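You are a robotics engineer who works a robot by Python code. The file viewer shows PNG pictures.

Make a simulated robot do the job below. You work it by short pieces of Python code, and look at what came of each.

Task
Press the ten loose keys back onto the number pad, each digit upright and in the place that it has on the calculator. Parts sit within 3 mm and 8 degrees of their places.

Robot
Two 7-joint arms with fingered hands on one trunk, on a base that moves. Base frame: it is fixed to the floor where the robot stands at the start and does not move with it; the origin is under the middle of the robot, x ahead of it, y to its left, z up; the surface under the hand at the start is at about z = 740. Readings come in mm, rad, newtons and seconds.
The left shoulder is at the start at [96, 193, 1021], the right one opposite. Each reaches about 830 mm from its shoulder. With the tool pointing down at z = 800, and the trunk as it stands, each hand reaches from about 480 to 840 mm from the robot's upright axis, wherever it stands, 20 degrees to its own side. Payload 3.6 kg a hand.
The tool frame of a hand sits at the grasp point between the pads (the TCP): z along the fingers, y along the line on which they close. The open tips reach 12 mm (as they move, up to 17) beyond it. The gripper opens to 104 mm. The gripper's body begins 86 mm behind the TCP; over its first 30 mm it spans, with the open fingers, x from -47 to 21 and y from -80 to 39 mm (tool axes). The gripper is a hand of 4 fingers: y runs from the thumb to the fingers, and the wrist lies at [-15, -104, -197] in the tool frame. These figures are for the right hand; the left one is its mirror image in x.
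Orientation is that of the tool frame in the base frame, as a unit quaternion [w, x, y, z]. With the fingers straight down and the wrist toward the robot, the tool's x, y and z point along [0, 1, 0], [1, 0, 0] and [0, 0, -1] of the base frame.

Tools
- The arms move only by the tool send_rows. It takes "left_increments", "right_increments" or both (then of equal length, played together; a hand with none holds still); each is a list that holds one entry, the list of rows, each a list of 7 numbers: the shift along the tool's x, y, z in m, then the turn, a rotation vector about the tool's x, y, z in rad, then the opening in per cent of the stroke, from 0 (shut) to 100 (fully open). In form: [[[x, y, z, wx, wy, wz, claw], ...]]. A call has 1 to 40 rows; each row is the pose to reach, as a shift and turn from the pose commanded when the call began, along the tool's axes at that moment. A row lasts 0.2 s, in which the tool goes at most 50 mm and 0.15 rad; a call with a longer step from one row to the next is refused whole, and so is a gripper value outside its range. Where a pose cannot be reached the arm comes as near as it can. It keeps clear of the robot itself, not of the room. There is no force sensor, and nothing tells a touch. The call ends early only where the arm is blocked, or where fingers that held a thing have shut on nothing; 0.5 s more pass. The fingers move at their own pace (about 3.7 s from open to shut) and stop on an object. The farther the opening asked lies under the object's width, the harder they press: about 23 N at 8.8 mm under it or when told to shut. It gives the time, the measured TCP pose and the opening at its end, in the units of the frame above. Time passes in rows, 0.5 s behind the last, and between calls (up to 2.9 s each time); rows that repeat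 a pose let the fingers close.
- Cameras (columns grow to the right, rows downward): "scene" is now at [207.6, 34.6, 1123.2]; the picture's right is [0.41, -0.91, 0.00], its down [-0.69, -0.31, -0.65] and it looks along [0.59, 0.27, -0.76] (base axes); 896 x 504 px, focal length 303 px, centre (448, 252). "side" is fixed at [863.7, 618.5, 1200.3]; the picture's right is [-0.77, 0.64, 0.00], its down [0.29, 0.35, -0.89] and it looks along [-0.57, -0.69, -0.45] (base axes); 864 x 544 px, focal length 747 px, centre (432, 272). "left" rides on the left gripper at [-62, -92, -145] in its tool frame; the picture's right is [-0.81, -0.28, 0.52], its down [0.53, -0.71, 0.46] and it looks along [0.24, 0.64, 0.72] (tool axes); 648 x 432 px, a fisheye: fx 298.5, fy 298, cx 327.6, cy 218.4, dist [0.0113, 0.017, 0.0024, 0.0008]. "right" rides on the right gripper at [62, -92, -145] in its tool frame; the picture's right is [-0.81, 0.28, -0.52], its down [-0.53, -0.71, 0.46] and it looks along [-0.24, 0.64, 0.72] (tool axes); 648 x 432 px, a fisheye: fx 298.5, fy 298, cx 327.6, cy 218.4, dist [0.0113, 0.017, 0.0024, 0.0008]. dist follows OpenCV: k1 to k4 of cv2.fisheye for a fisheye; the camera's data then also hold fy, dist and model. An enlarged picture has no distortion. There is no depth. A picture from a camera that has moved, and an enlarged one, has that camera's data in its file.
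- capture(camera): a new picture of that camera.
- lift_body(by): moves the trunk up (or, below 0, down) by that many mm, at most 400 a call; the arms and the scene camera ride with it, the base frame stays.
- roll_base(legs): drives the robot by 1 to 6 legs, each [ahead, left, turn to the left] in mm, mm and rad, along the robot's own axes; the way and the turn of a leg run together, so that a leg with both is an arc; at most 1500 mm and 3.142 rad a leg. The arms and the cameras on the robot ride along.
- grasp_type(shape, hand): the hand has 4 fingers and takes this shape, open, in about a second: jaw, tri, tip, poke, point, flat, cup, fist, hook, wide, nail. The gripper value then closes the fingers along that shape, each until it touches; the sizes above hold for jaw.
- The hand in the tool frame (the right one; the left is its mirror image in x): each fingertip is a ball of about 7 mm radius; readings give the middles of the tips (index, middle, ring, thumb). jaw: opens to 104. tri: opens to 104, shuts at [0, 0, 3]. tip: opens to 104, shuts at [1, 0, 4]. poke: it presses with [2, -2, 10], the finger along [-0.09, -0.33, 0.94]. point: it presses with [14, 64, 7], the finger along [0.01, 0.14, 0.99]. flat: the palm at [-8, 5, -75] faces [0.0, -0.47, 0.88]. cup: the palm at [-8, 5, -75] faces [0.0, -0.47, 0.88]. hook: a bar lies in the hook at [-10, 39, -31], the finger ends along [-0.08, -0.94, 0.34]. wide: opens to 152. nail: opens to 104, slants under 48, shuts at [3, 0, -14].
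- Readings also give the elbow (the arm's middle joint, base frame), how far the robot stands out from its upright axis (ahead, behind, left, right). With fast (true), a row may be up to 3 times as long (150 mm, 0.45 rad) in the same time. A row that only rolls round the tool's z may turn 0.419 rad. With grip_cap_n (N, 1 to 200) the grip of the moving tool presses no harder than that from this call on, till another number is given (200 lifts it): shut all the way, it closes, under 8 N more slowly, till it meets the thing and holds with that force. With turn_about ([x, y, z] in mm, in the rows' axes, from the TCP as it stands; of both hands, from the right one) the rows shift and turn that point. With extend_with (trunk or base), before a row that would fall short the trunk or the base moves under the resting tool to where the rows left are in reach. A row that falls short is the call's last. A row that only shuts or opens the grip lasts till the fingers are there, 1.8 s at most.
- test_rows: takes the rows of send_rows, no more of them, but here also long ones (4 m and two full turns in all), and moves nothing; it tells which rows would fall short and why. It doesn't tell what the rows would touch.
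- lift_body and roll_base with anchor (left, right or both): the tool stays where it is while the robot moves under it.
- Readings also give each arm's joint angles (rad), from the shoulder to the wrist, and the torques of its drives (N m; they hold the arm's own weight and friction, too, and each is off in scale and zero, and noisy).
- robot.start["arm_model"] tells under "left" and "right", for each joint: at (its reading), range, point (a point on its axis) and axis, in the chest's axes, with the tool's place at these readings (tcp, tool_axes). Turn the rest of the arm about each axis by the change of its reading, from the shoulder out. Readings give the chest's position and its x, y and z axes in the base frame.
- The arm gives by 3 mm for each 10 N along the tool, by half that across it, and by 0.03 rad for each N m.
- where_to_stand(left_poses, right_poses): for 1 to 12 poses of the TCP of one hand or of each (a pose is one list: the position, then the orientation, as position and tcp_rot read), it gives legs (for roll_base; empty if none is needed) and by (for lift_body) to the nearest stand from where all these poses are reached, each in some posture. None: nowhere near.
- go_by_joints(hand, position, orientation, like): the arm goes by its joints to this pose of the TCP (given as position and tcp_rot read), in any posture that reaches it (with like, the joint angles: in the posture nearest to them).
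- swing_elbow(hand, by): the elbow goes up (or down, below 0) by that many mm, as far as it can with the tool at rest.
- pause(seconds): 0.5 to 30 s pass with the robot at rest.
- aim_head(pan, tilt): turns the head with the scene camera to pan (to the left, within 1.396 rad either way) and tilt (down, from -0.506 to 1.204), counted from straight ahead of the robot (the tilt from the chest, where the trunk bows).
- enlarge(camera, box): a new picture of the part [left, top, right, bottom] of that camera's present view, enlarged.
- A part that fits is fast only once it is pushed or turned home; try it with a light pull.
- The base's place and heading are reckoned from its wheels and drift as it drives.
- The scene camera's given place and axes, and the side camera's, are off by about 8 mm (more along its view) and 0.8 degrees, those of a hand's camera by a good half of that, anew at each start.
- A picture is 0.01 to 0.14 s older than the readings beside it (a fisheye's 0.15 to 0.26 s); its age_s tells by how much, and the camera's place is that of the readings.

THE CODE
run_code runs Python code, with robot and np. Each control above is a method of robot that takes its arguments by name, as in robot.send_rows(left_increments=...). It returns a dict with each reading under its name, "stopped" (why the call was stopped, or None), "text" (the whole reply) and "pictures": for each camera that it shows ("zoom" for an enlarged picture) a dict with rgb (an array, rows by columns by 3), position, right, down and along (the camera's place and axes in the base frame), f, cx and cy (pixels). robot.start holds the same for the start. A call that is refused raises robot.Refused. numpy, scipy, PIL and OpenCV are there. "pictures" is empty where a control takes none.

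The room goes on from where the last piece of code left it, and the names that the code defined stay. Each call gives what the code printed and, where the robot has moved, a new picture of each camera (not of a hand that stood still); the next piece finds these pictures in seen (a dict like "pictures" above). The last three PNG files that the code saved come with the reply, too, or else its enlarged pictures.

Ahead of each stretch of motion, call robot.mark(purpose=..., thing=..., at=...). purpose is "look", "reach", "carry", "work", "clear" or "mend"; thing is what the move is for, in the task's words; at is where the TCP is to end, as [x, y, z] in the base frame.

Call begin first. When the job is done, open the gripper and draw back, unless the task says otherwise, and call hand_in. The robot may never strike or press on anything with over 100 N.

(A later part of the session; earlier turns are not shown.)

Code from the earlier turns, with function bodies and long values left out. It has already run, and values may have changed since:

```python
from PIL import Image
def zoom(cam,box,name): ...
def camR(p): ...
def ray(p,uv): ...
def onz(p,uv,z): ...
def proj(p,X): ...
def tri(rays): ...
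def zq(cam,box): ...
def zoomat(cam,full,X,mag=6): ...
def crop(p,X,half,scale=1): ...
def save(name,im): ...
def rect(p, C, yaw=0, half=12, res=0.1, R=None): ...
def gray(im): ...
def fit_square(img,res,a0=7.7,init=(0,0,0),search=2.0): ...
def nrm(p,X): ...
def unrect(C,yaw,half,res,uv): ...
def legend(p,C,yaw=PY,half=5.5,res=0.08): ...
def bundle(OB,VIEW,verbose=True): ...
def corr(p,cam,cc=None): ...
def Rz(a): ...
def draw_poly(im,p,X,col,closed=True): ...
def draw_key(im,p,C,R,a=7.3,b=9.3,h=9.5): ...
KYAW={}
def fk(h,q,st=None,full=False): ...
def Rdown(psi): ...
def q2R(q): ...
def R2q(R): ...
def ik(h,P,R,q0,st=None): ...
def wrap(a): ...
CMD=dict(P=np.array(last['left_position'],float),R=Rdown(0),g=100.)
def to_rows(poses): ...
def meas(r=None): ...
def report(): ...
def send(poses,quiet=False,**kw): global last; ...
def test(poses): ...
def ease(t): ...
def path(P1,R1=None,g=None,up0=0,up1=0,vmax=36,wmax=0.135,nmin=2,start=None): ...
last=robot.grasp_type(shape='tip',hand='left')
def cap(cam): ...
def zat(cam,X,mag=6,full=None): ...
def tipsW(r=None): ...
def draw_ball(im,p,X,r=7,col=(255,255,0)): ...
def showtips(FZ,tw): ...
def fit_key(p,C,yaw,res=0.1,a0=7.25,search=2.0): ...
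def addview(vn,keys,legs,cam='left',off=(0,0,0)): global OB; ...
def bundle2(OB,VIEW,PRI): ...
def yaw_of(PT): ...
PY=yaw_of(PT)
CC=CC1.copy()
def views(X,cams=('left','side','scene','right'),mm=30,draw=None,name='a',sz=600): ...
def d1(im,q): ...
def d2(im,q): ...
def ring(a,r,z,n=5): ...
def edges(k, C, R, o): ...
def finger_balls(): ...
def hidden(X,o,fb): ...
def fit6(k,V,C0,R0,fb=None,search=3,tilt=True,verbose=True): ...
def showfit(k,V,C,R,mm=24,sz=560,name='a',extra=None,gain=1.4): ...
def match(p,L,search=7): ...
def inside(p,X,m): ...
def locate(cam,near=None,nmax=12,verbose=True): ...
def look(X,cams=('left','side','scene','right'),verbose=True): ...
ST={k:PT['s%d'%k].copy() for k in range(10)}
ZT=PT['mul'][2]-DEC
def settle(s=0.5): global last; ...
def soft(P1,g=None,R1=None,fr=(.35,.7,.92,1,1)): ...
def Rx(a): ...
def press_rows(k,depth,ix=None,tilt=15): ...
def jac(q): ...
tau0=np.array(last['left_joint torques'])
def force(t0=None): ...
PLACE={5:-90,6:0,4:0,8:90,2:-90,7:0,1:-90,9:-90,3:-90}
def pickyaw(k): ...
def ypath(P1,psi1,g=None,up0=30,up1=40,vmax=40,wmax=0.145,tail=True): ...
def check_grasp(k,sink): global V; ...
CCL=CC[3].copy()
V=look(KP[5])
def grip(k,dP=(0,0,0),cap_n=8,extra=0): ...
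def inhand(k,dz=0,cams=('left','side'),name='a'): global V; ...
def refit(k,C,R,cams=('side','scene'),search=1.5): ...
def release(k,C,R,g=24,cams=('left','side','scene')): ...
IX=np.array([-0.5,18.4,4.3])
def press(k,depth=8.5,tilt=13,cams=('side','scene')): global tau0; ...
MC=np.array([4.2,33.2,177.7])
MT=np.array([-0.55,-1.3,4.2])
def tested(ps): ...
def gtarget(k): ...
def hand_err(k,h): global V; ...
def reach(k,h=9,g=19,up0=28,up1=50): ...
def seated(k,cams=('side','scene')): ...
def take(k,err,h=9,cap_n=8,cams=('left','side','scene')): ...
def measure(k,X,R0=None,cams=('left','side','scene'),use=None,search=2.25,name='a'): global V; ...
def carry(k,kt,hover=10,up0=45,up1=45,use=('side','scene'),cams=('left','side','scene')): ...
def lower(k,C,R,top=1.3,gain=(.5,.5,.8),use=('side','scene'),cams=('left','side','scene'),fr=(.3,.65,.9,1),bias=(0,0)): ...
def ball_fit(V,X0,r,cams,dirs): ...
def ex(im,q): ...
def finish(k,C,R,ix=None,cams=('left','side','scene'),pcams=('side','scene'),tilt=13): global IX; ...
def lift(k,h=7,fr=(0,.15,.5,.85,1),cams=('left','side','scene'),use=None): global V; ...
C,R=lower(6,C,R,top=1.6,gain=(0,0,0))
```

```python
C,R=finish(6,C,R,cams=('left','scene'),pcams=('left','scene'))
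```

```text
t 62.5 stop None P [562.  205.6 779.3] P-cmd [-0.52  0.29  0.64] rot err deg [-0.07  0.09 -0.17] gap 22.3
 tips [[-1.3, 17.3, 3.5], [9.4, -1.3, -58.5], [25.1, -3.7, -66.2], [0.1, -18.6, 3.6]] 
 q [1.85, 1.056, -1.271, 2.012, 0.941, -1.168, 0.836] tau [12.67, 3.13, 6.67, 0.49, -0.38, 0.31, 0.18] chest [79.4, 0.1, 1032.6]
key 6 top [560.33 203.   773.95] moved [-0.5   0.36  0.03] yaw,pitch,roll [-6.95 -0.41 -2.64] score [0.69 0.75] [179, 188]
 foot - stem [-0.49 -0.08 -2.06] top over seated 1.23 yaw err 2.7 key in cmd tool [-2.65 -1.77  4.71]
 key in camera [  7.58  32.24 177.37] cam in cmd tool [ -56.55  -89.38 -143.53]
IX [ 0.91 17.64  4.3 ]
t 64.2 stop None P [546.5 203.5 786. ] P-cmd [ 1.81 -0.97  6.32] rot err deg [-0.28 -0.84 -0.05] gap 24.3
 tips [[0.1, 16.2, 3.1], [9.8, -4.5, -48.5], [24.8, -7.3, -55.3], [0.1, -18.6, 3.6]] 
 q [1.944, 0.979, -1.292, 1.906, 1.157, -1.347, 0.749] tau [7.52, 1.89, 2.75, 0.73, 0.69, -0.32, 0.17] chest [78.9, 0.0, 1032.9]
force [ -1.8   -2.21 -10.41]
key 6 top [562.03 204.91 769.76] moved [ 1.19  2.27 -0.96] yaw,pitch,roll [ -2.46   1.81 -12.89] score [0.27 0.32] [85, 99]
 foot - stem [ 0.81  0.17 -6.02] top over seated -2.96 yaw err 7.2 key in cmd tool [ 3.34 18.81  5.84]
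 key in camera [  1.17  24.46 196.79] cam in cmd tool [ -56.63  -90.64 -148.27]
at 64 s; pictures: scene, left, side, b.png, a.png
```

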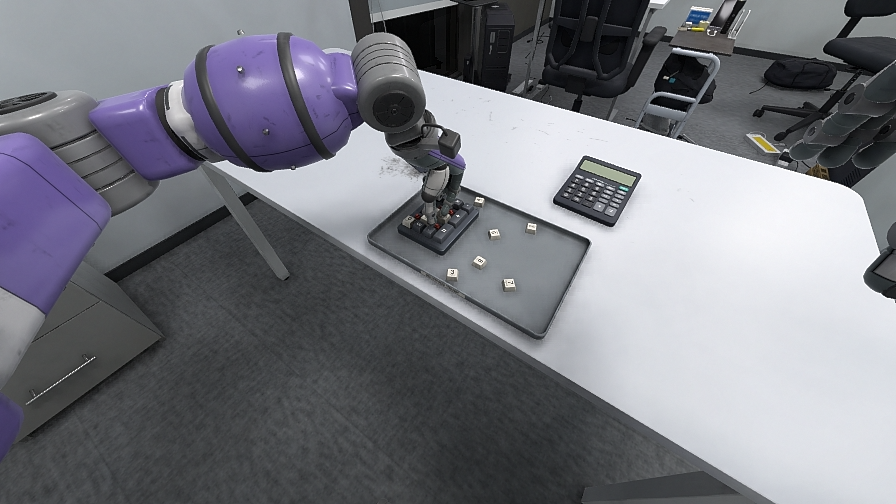

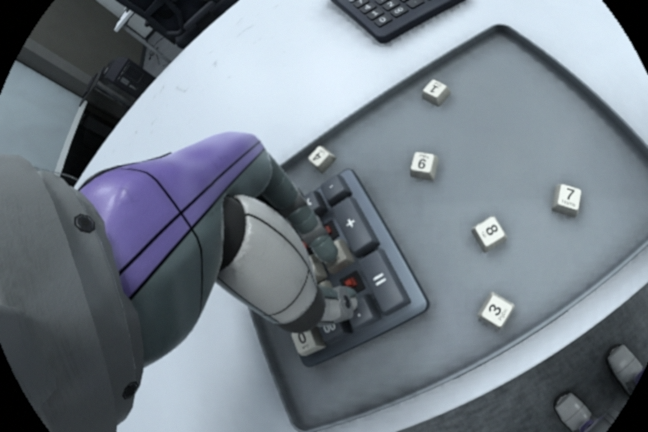

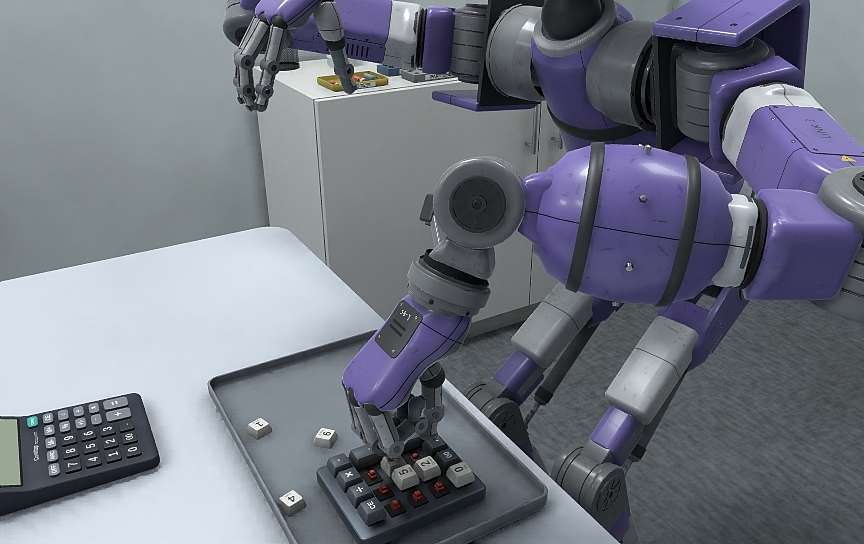

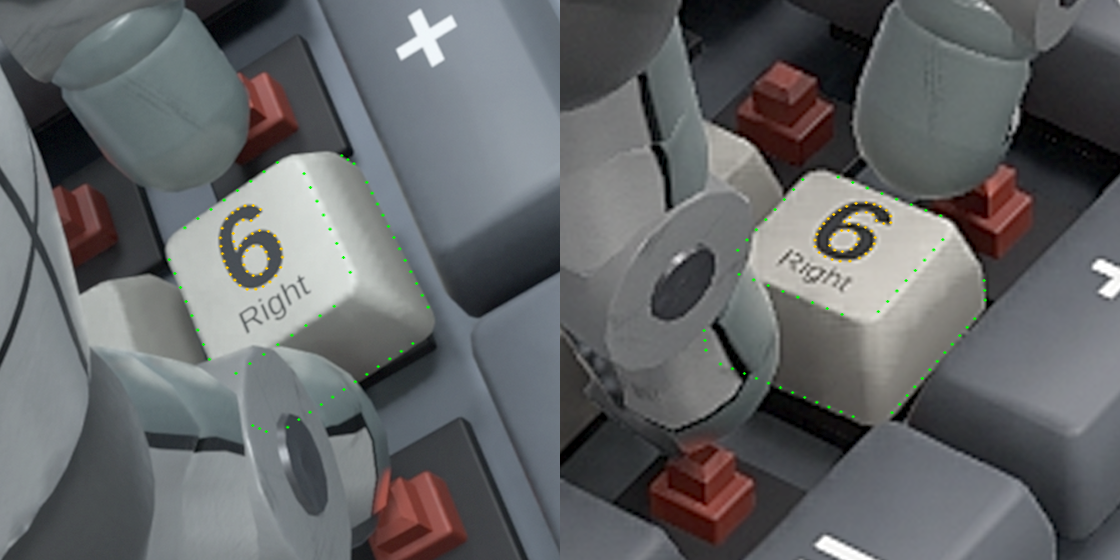

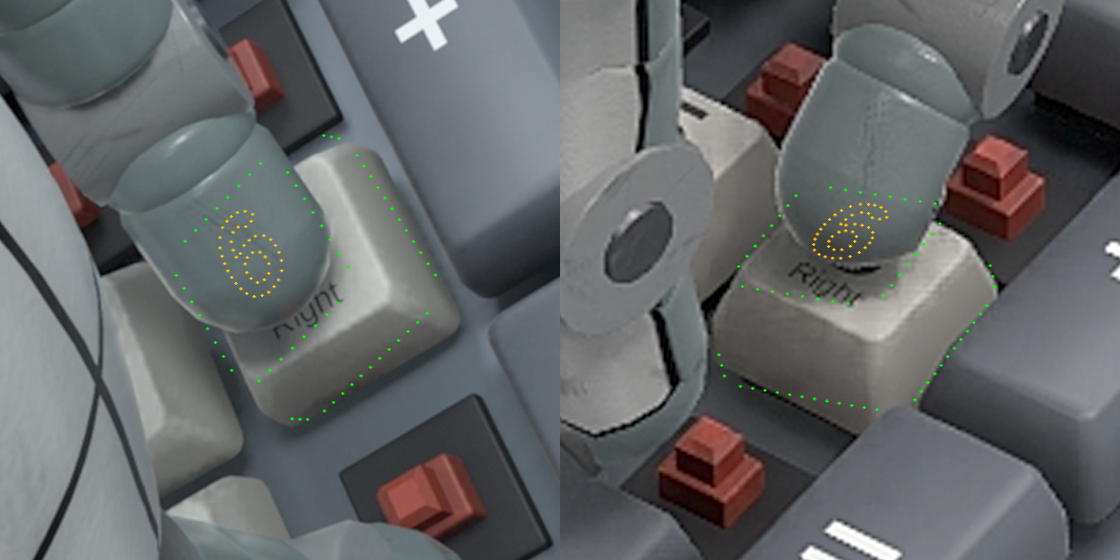

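```python
def pressed(k,cams=('left','side','scene')):
    global V
    X=np.array([*ST[k][:2],ZT-1.9]); V=look(X,cams,verbose=False); C,R=fit6(k,V,X,Rz(PY),finger_balls(),search=0.75,tilt=False); showfit(k,V,C,R); print('top over seated',C[2]-ZT); return C,R
C,R=pressed(6)
```

```text
key 6 top [561.34 203.58 771.92] moved [0.51 0.94 1.1 ] yaw,pitch,roll [-8.63  0.    0.  ] score [0.18 0.4  0.25] [85, 166, 93]
top over seated -0.7995345349738727
at 64 s; pictures: a.png
```

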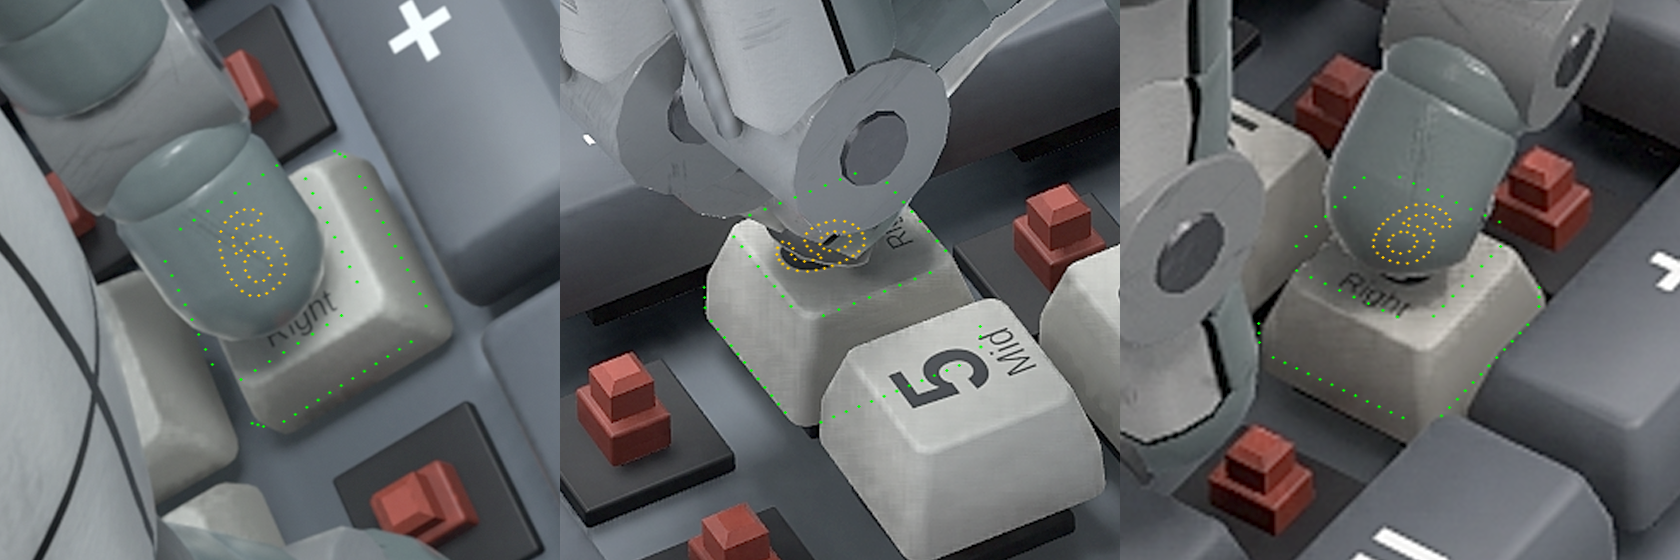

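```python
showfit(6,V,np.array([ST[6][0]-.5,ST[6][1],ZT-2.4]),Rz(PY))
```

```text
at 64 s; pictures: a.png
```

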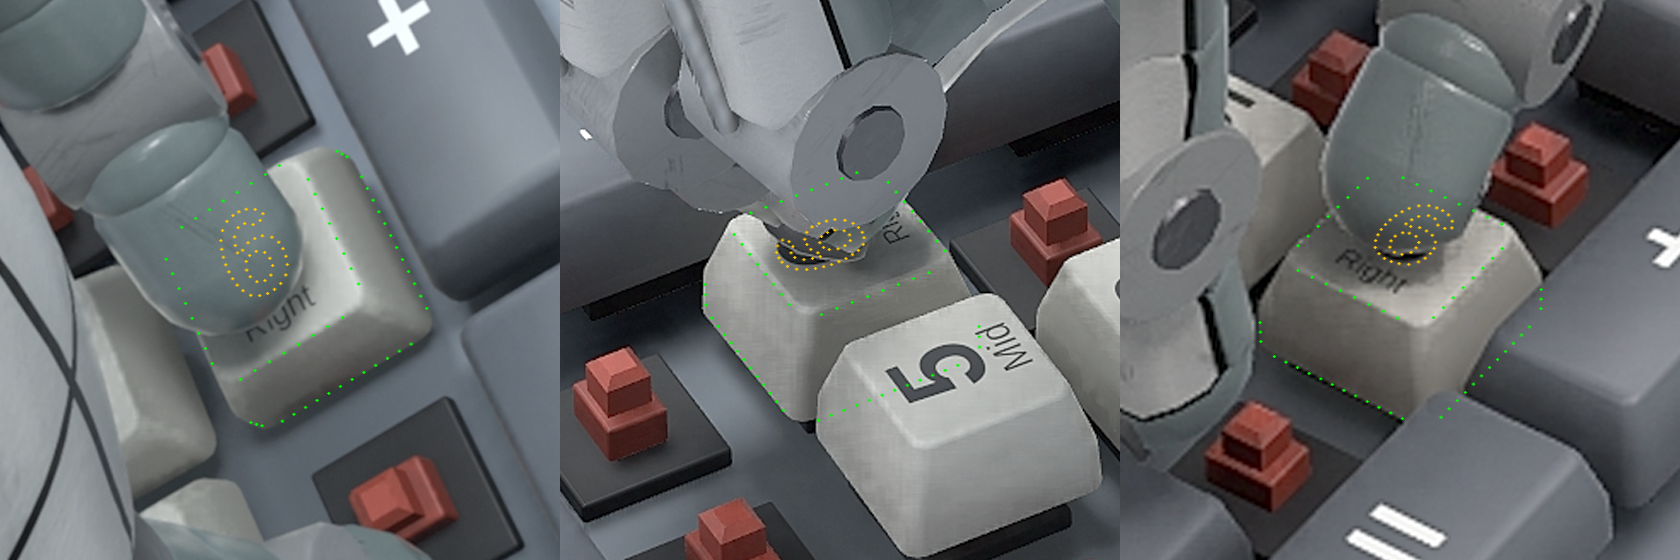

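```python
err=reach(8,g=22,h=8,up0=10,up1=45)
for k in (6,2,5): seated(k)
```

```text
rows 10 yaw -12.249295918345661
t 66.4 stop None P [509.4 116.5 764.9] P-cmd [ 0.33  0.34 -0.25] rot err deg [ 0.    0.   -0.25] gap 24.2
 tips [[-0.1, 18.9, 3.6], [9.8, -4.5, -48.5], [24.8, -7.3, -55.3], [0.1, -18.6, 3.6]] 
 q [1.843, 0.904, -1.353, 2.213, 0.773, -1.333, 1.108] tau [12.37, 2.66, 6.44, 0.4, -0.53, 0.36, 0.12] chest [79.4, 0.1, 1032.6]
  left [8, 3, 7, 'eq', 'dot', '00', 1] err mm med/max 0.06 0.11 [ 2.28 -0.48 -1.07] [-0.04 -0.04  0.07]
hand off by [-0.11 -0.05  0.  ] tool [-0.07 -0.09  0.  ] by depth [-0.42 -0.17  0.47] fk-cmd [-1.38 -0.01  0.09]
key 6 off its place [-2.08 -2.26 -2.63] yaw,pitch,roll [ 0.87 -1.67 -0.45]
key 2 off its place [-1.47 -1.06 -1.45] yaw,pitch,roll [ 0.4  -0.54 -0.47]
key 5 off its place [-0.47 -0.06 -0.4 ] yaw,pitch,roll [-0.57 -0.83 -0.46]
at 66 s; pictures: scene, left, side, a.png, s.png
```

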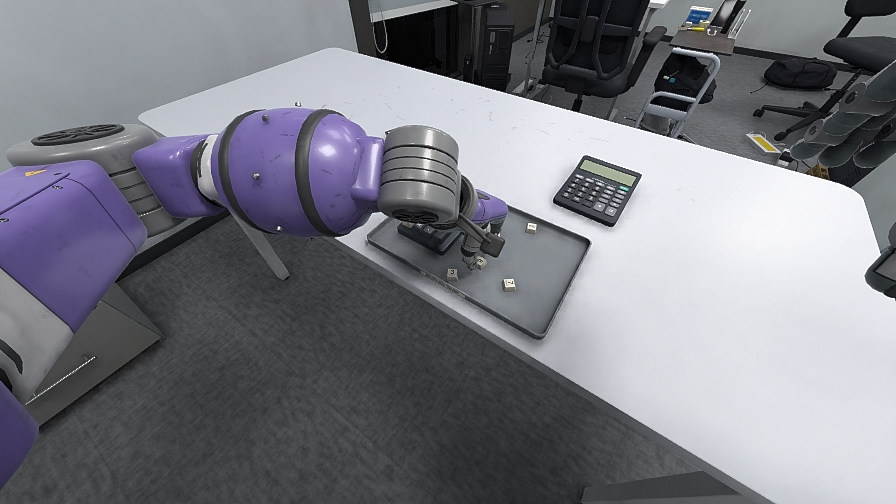

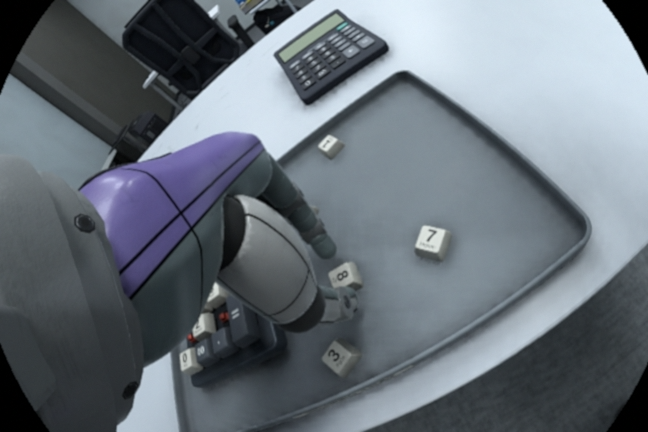

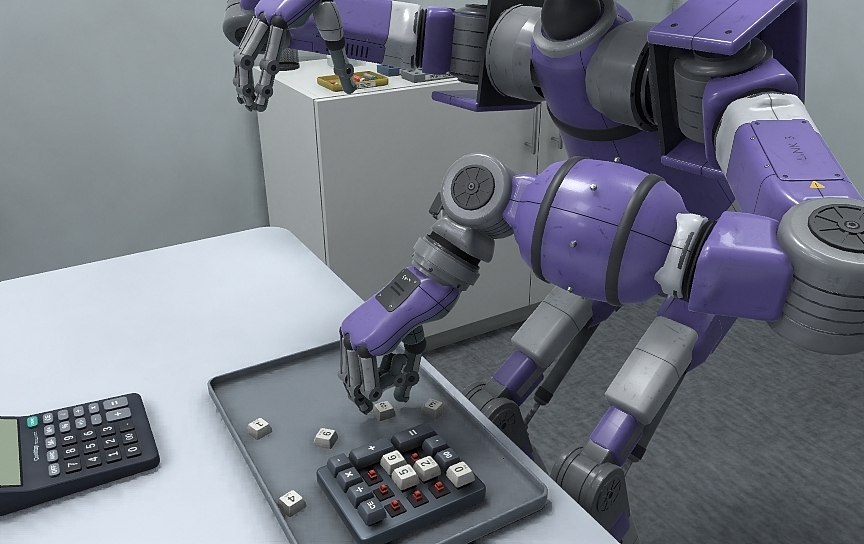

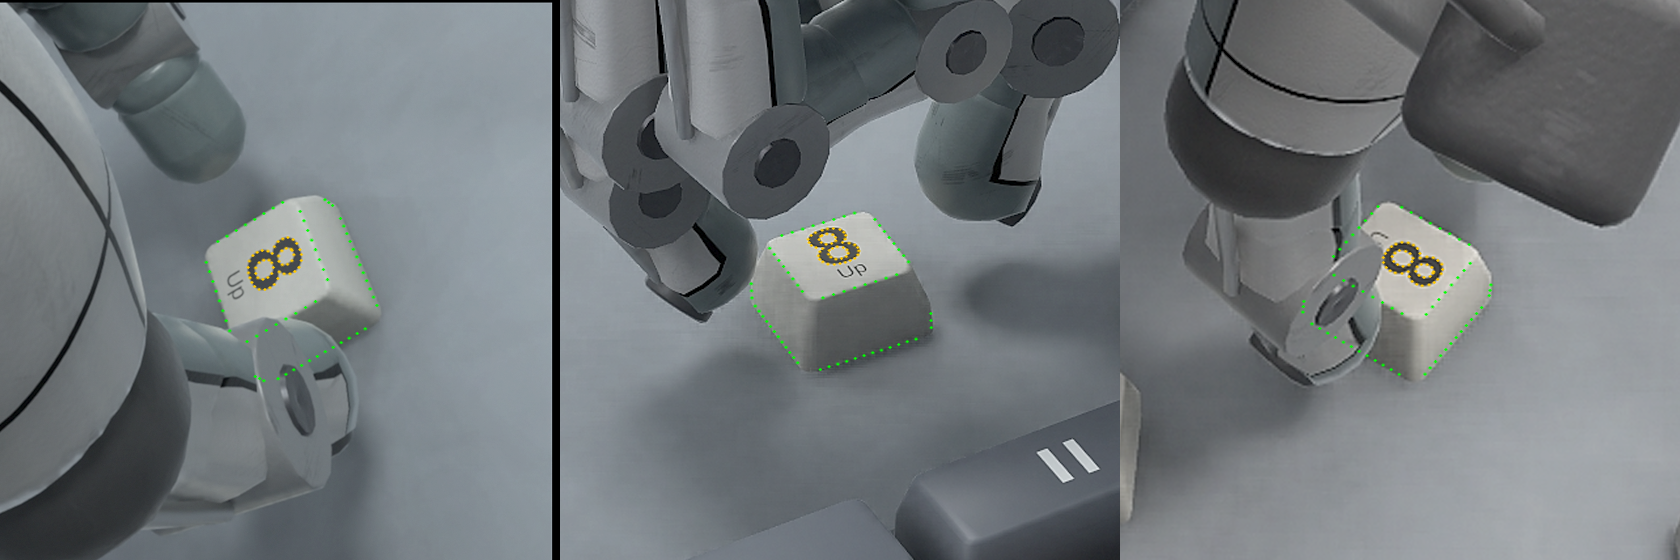

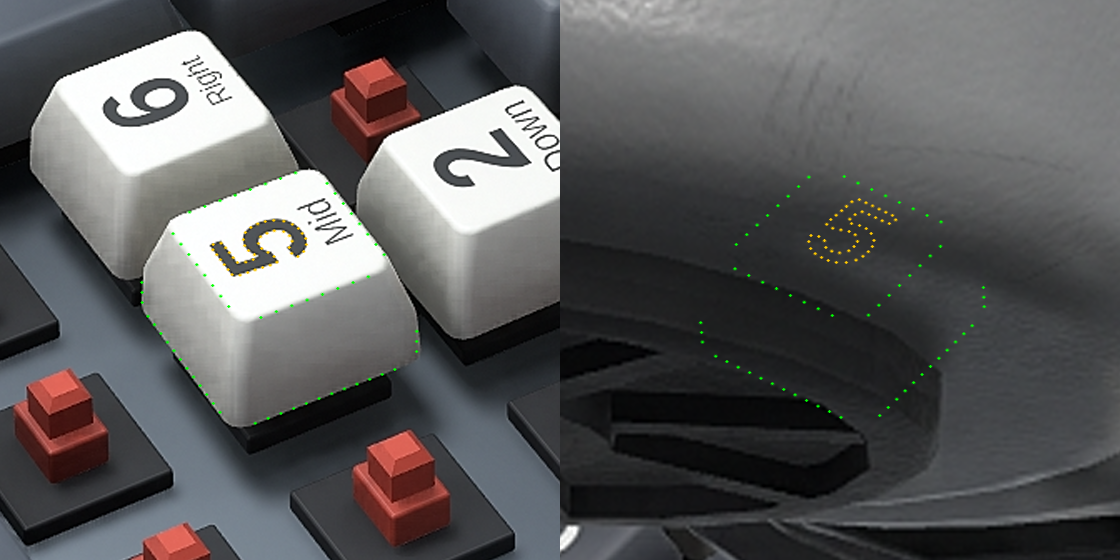

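```python
C,R=take(8,np.array([-0.3,-0.1,0]),h=8.5)
```

```text
t 68.5 stop None P [510.  116.3 756.6] P-cmd [ 0.63  0.04 -0.05] rot err deg [ 0.    0.   -0.25] gap 11.5
 tips [[-0.9, 12.2, 4.7], [7.9, -3.9, -51.2], [25.7, -7.1, -58.4], [0.1, -14.2, 3.3]] 
 q [1.826, 0.902, -1.36, 2.206, 0.75, -1.319, 1.108] tau [12.16, 2.46, 5.61, 1.07, -0.27, 0.13, 0.15] chest [79.3, 0.1, 1032.6]
key 8 top [507.09 115.96 752.88] moved [-0.6   0.06 -0.08] yaw,pitch,roll [-103.08   -1.06    0.18] score [0.51 0.49 0.5 ] [124, 190, 102]
 key in camera [  5.43  33.01 176.72] cam in cmd tool [ -57.44  -89.84 -142.68] key in cmd tool [-0.78 -2.17  3.78]
at 68 s; pictures: scene, left, side, a.png
```

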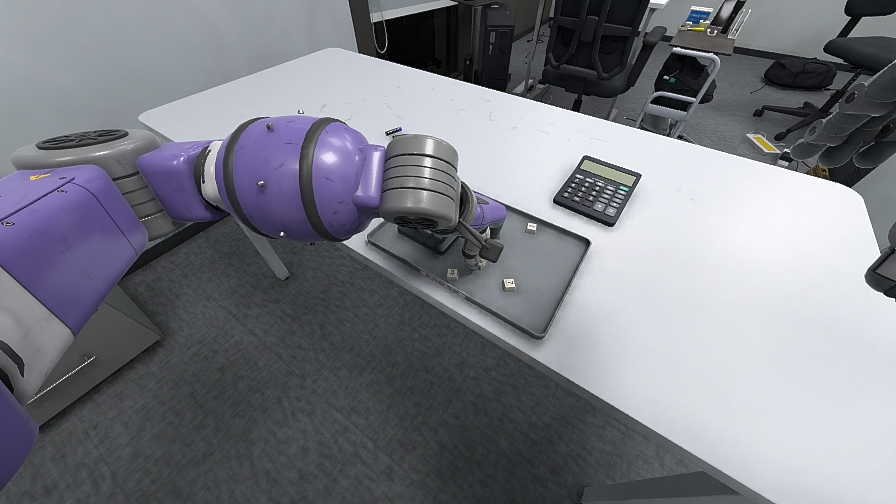

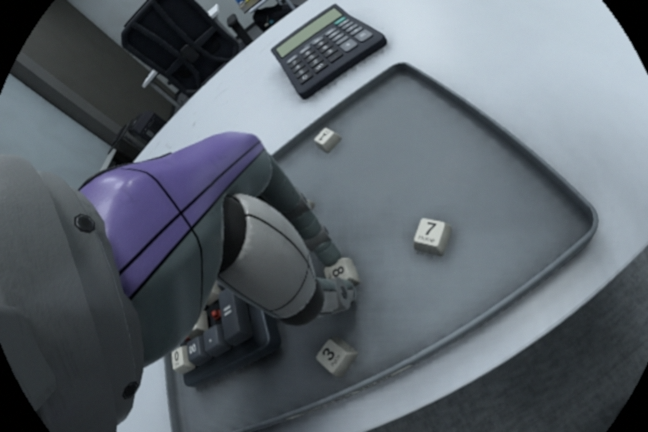

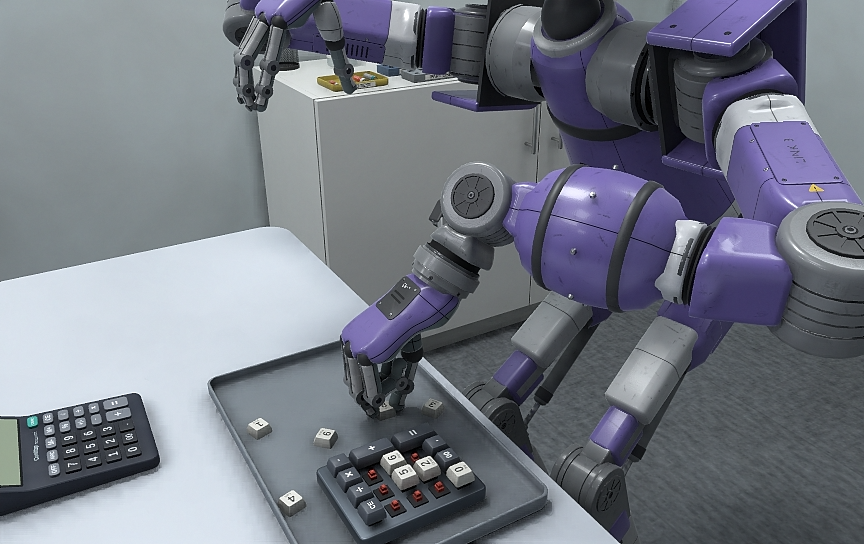

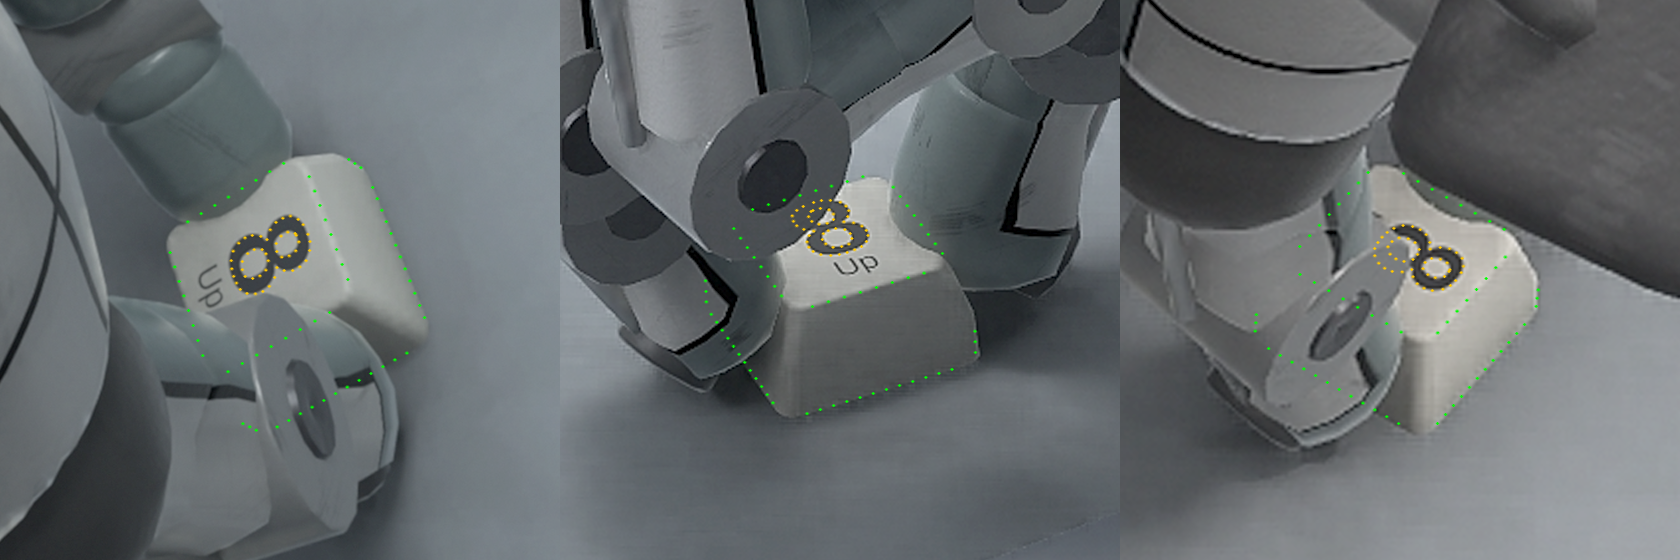

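```python
def carry(k,kt,hover=11.5,up0=40,up1=35,use=('side','scene'),cams=('left','side','scene'),tail=1):
    psi=PY+np.radians(PLACE[k])
    X=np.array([*ST[k][:2],ZT+hover]); P=X-Rdown(psi)@kt
    keep=dict(CMD); pre=[(CMD['P']+[0,0,z],CMD['R'],0) for z in(.2,1,3,6,10)]; CMD['P']=pre[-1][0]
    ps=pre+ypath(P,psi,0,up0,up1); ps+=[ps[-1]]*tail; CMD.update(keep); print('rows',len(ps),'kt',kt); tested(ps)
    robot.mark(purpose='carry',thing='key %d'%k,at=[float(v) for v in P-[0,0,hover-1]])
    send(ps); CMD['psi']=psi; CC[3]=CCL.copy()
    print('fk-cmd',fk('left',last['left_joint angles'])[0]-CMD['P'])
    return measure(k,X,search=3.75,use=use,cams=cams)
C,R=carry(8,np.array([-0.8,-1.8,4.4]))
```

```text
rows 21 kt [-0.8 -1.8  4.4]
t 72.9 stop None P [585.2 220.9 789.2] P-cmd [ 0.51 -0.95  0.58] rot err deg [-0.01 -0.11 -0.11] gap 12.8
 tips [[-1.2, 10.6, 4.4], [8.7, -3.4, -56.8], [25.3, -5.6, -65.3], [-0.8, -13.1, 2.1]] 
 q [2.311, 0.583, -1.817, 1.588, 1.204, -1.848, 2.368] tau [16.76, -0.09, 5.97, -1.48, -0.56, -0.44, 0.12] chest [79.3, 0.1, 1033.1]
fk-cmd [-0.32 -1.13  1.68]
key 8 top [585.8  221.44 784.99] moved [0.63 1.5  0.77] yaw,pitch,roll [-8.22 -1.88 -1.12] score [0.81 0.66] [72, 156]
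 foot - stem [0.91 1.27 8.98] top over seated 12.27 yaw err 1.4 key in cmd tool [-1.17 -0.22  3.63]
 key in camera [  6.13  32.98 177.21] cam in cmd tool [ -56.28  -88.13 -143.89]
at 73 s; pictures: scene, left, side, a.png
```

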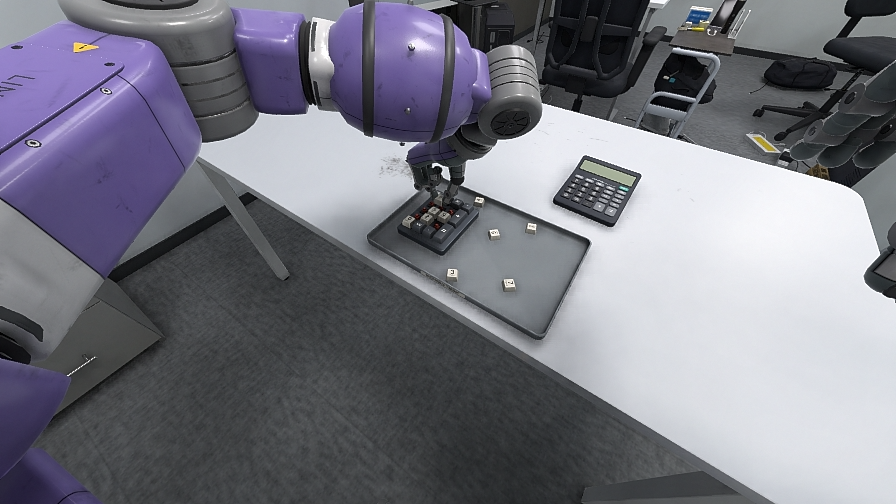

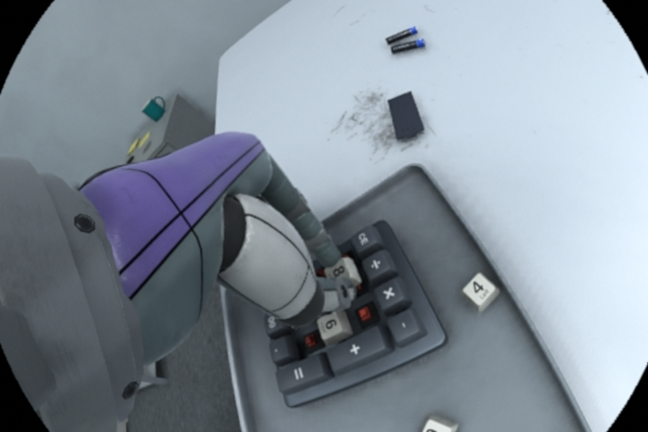

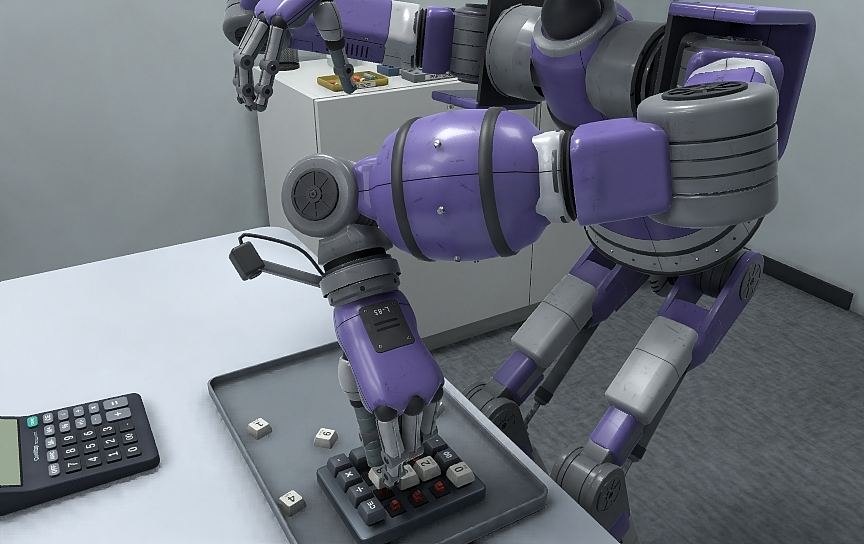

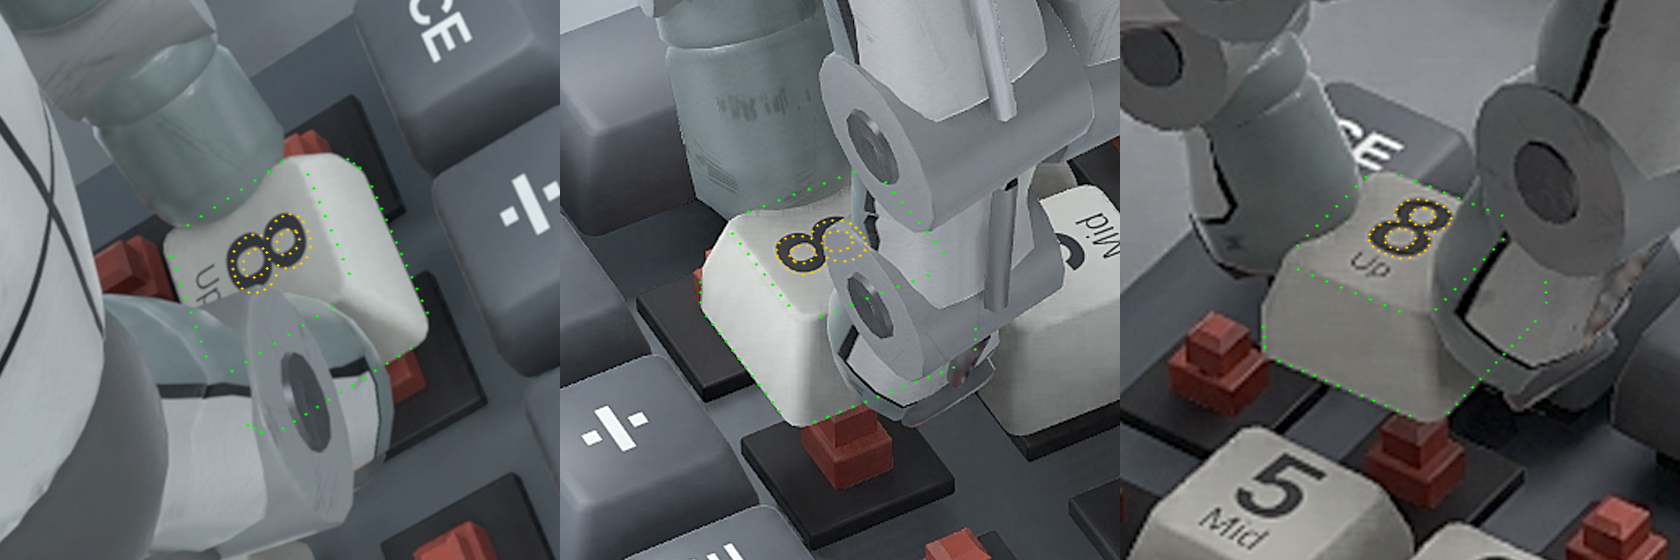

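```python
C,R=lower(8,C,R,top=1.9,gain=(.4,.4,.5))
```

```text
t 73.9 stop None P [583.8 219.4 780.9] P-cmd [-0.17 -1.04  2.63] rot err deg [0.09 0.19 0.02] gap 12.4
 tips [[-1.2, 10.6, 4.4], [8.7, -3.4, -56.8], [25.3, -5.6, -65.3], [-0.8, -13.1, 2.1]] 
 q [2.339, 0.559, -1.895, 1.574, 1.239, -1.805, 2.377] tau [17.28, -0.22, 5.95, -1.51, -0.56, -0.52, 0.21] chest [79.4, 0.1, 1032.8]
key 8 top [584.79 220.46 774.82] moved [-0.16  0.33  0.2 ] yaw,pitch,roll [-9.45 -0.37  0.75] score [0.59 0.56] [95, 155]
 foot - stem [-0.3   0.63 -1.2 ] top over seated 2.1 yaw err 0.2 key in cmd tool [-0.85  0.13  3.45]
 key in camera [  6.46  33.22 178.29] cam in cmd tool [ -56.85  -88.45 -144.7 ]
at 74 s; pictures: scene, left, side, a.png
```

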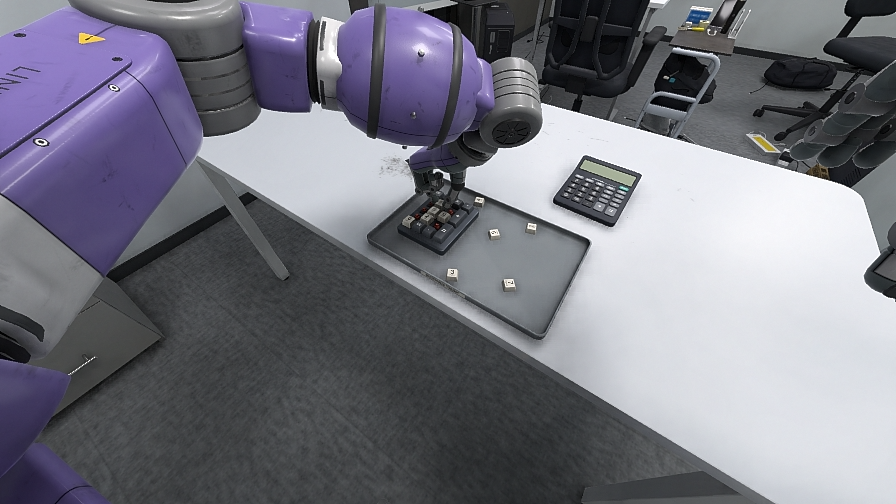

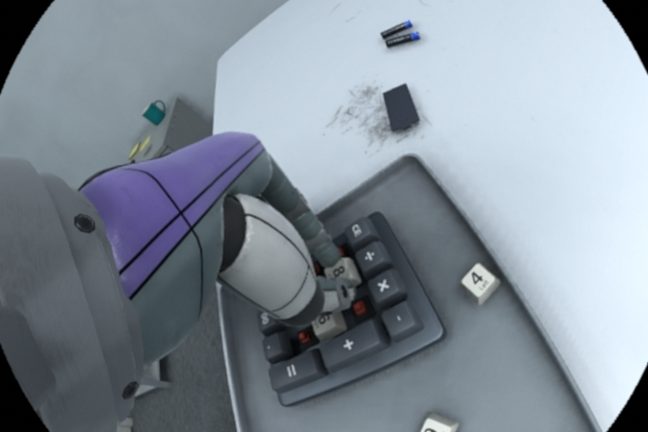

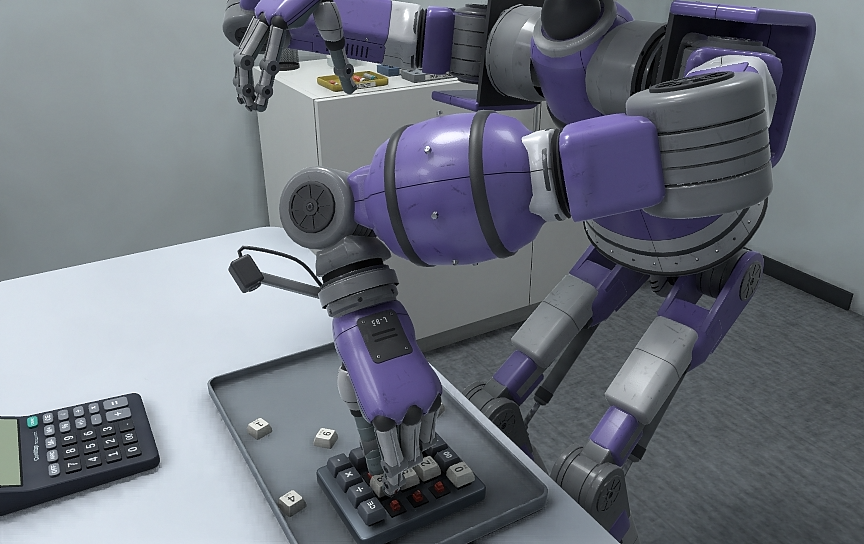

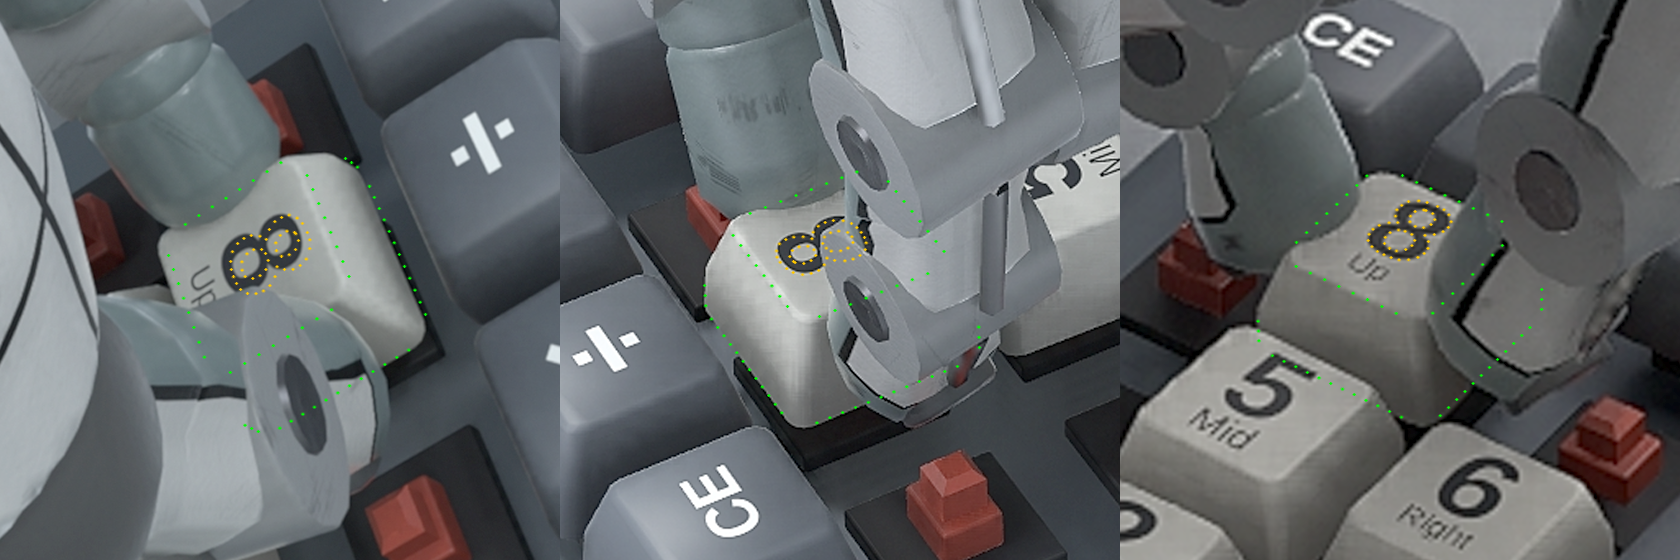

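```python
def release(k,C,R,g=22,cams=('left','side','scene'),d=None):
    P=CMD['P'] if d is None else CMD['P']+np.array(d)
    send(([] if d is None else [(P,CMD['R'],0)])+[(P,CMD['R'],g)]); return measure(k,np.array([*ST[k][:2],ZT+1.2]),cams=cams)
def press(k,depth=8.5,tilt=13,cams=('left','side','scene')):
    global tau0,V
    tau0=np.array(last['left_joint torques']); ps=tested(press_rows(k,depth,tilt=tilt))
    robot.mark(purpose='work',thing='key %d'%k,at=[float(v) for v in ps[-1][0]])
    send(ps); print('force',force())
    X=np.array([*ST[k][:2],ZT-2.4]); V=look(X,cams,verbose=False); showfit(k,V,X,Rz(PY))
def do_press(k,tilt=13,depth=8.5):
    global IX
    q=V['left']; d=camR(q)@MC; M=q['position']+d*(CMD['P'][2]-MT[2]-q['position'][2])/d[2]
    IX=CMD['R'].T@(M-CMD['P'])+[0,18.6,0]; IX[2]=4.3; print('IX',IX)
    Image.open('a.png').save('b.png'); press(k,tilt=tilt,depth=depth)
def finish(k,C,R,d=None,cams=('left','side','scene'),depth=8.5):
    C,R=release(k,C,R,22,cams=cams,d=d)
    if np.linalg.norm((C-ST[k])[:2])<0.9 and C[2]-ZT<1.6: do_press(k,depth=depth)
    else: print('NOT resting on the stem')
    return C,R
C,R=finish(8,C,R,d=[0.1,-0.45,-0.5],depth=9.3)
```

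```text
t 75.6 stop None P [584.3 219.4 777.4] P-cmd [ 0.23 -0.59 -0.37] rot err deg [0.08 0.08 0.02] gap 23.2
 tips [[-0.5, 16.6, 3.7], [7.5, -4.2, -54.1], [25.1, -5.4, -62.3], [-2.0, -18.9, 2.5]] 
 q [2.337, 0.559, -1.894, 1.574, 1.239, -1.803, 2.377] tau [17.29, 0.31, 5.61, -1.52, -0.43, -0.54, 0.15] chest [79.3, 0.1, 1032.8]
key 8 top [584.75 220.29 773.87] moved [-0.42  0.35 -0.05] yaw,pitch,roll [-9.64 -1.4   0.25] score [0.74 0.84 0.65] [148, 141, 213]
 foot - stem [-0.19  0.35 -2.14] top over seated 1.15 yaw err 0.0 key in cmd tool [-0.67  0.38  3.9 ]
 key in camera [  5.96  33.09 177.56] cam in cmd tool [ -56.76  -87.75 -143.56]
IX [ 1.28 20.14  4.3 ]
t 77.8 stop None P [584.  202.2 786.7] P-cmd [0.81 0.93 7.42] rot err deg [ 0.49 -0.31  0.14] gap 20.0
 tips [[0.3, 16.3, 4.2], [9.1, -3.9, -46.9], [25.1, -6.9, -56.3], [-2.0, -18.9, 2.5]] 
 q [2.316, 0.63, -1.782, 1.562, 1.34, -1.723, 2.307] tau [9.92, -1.4, 3.44, 0.09, 1.15, 0.78, 0.03] chest [79.1, 0.3, 1033.1]
force [ -0.56  -4.7  -13.99]
at 78 s; pictures: scene, left, side, b.png, a.png
```

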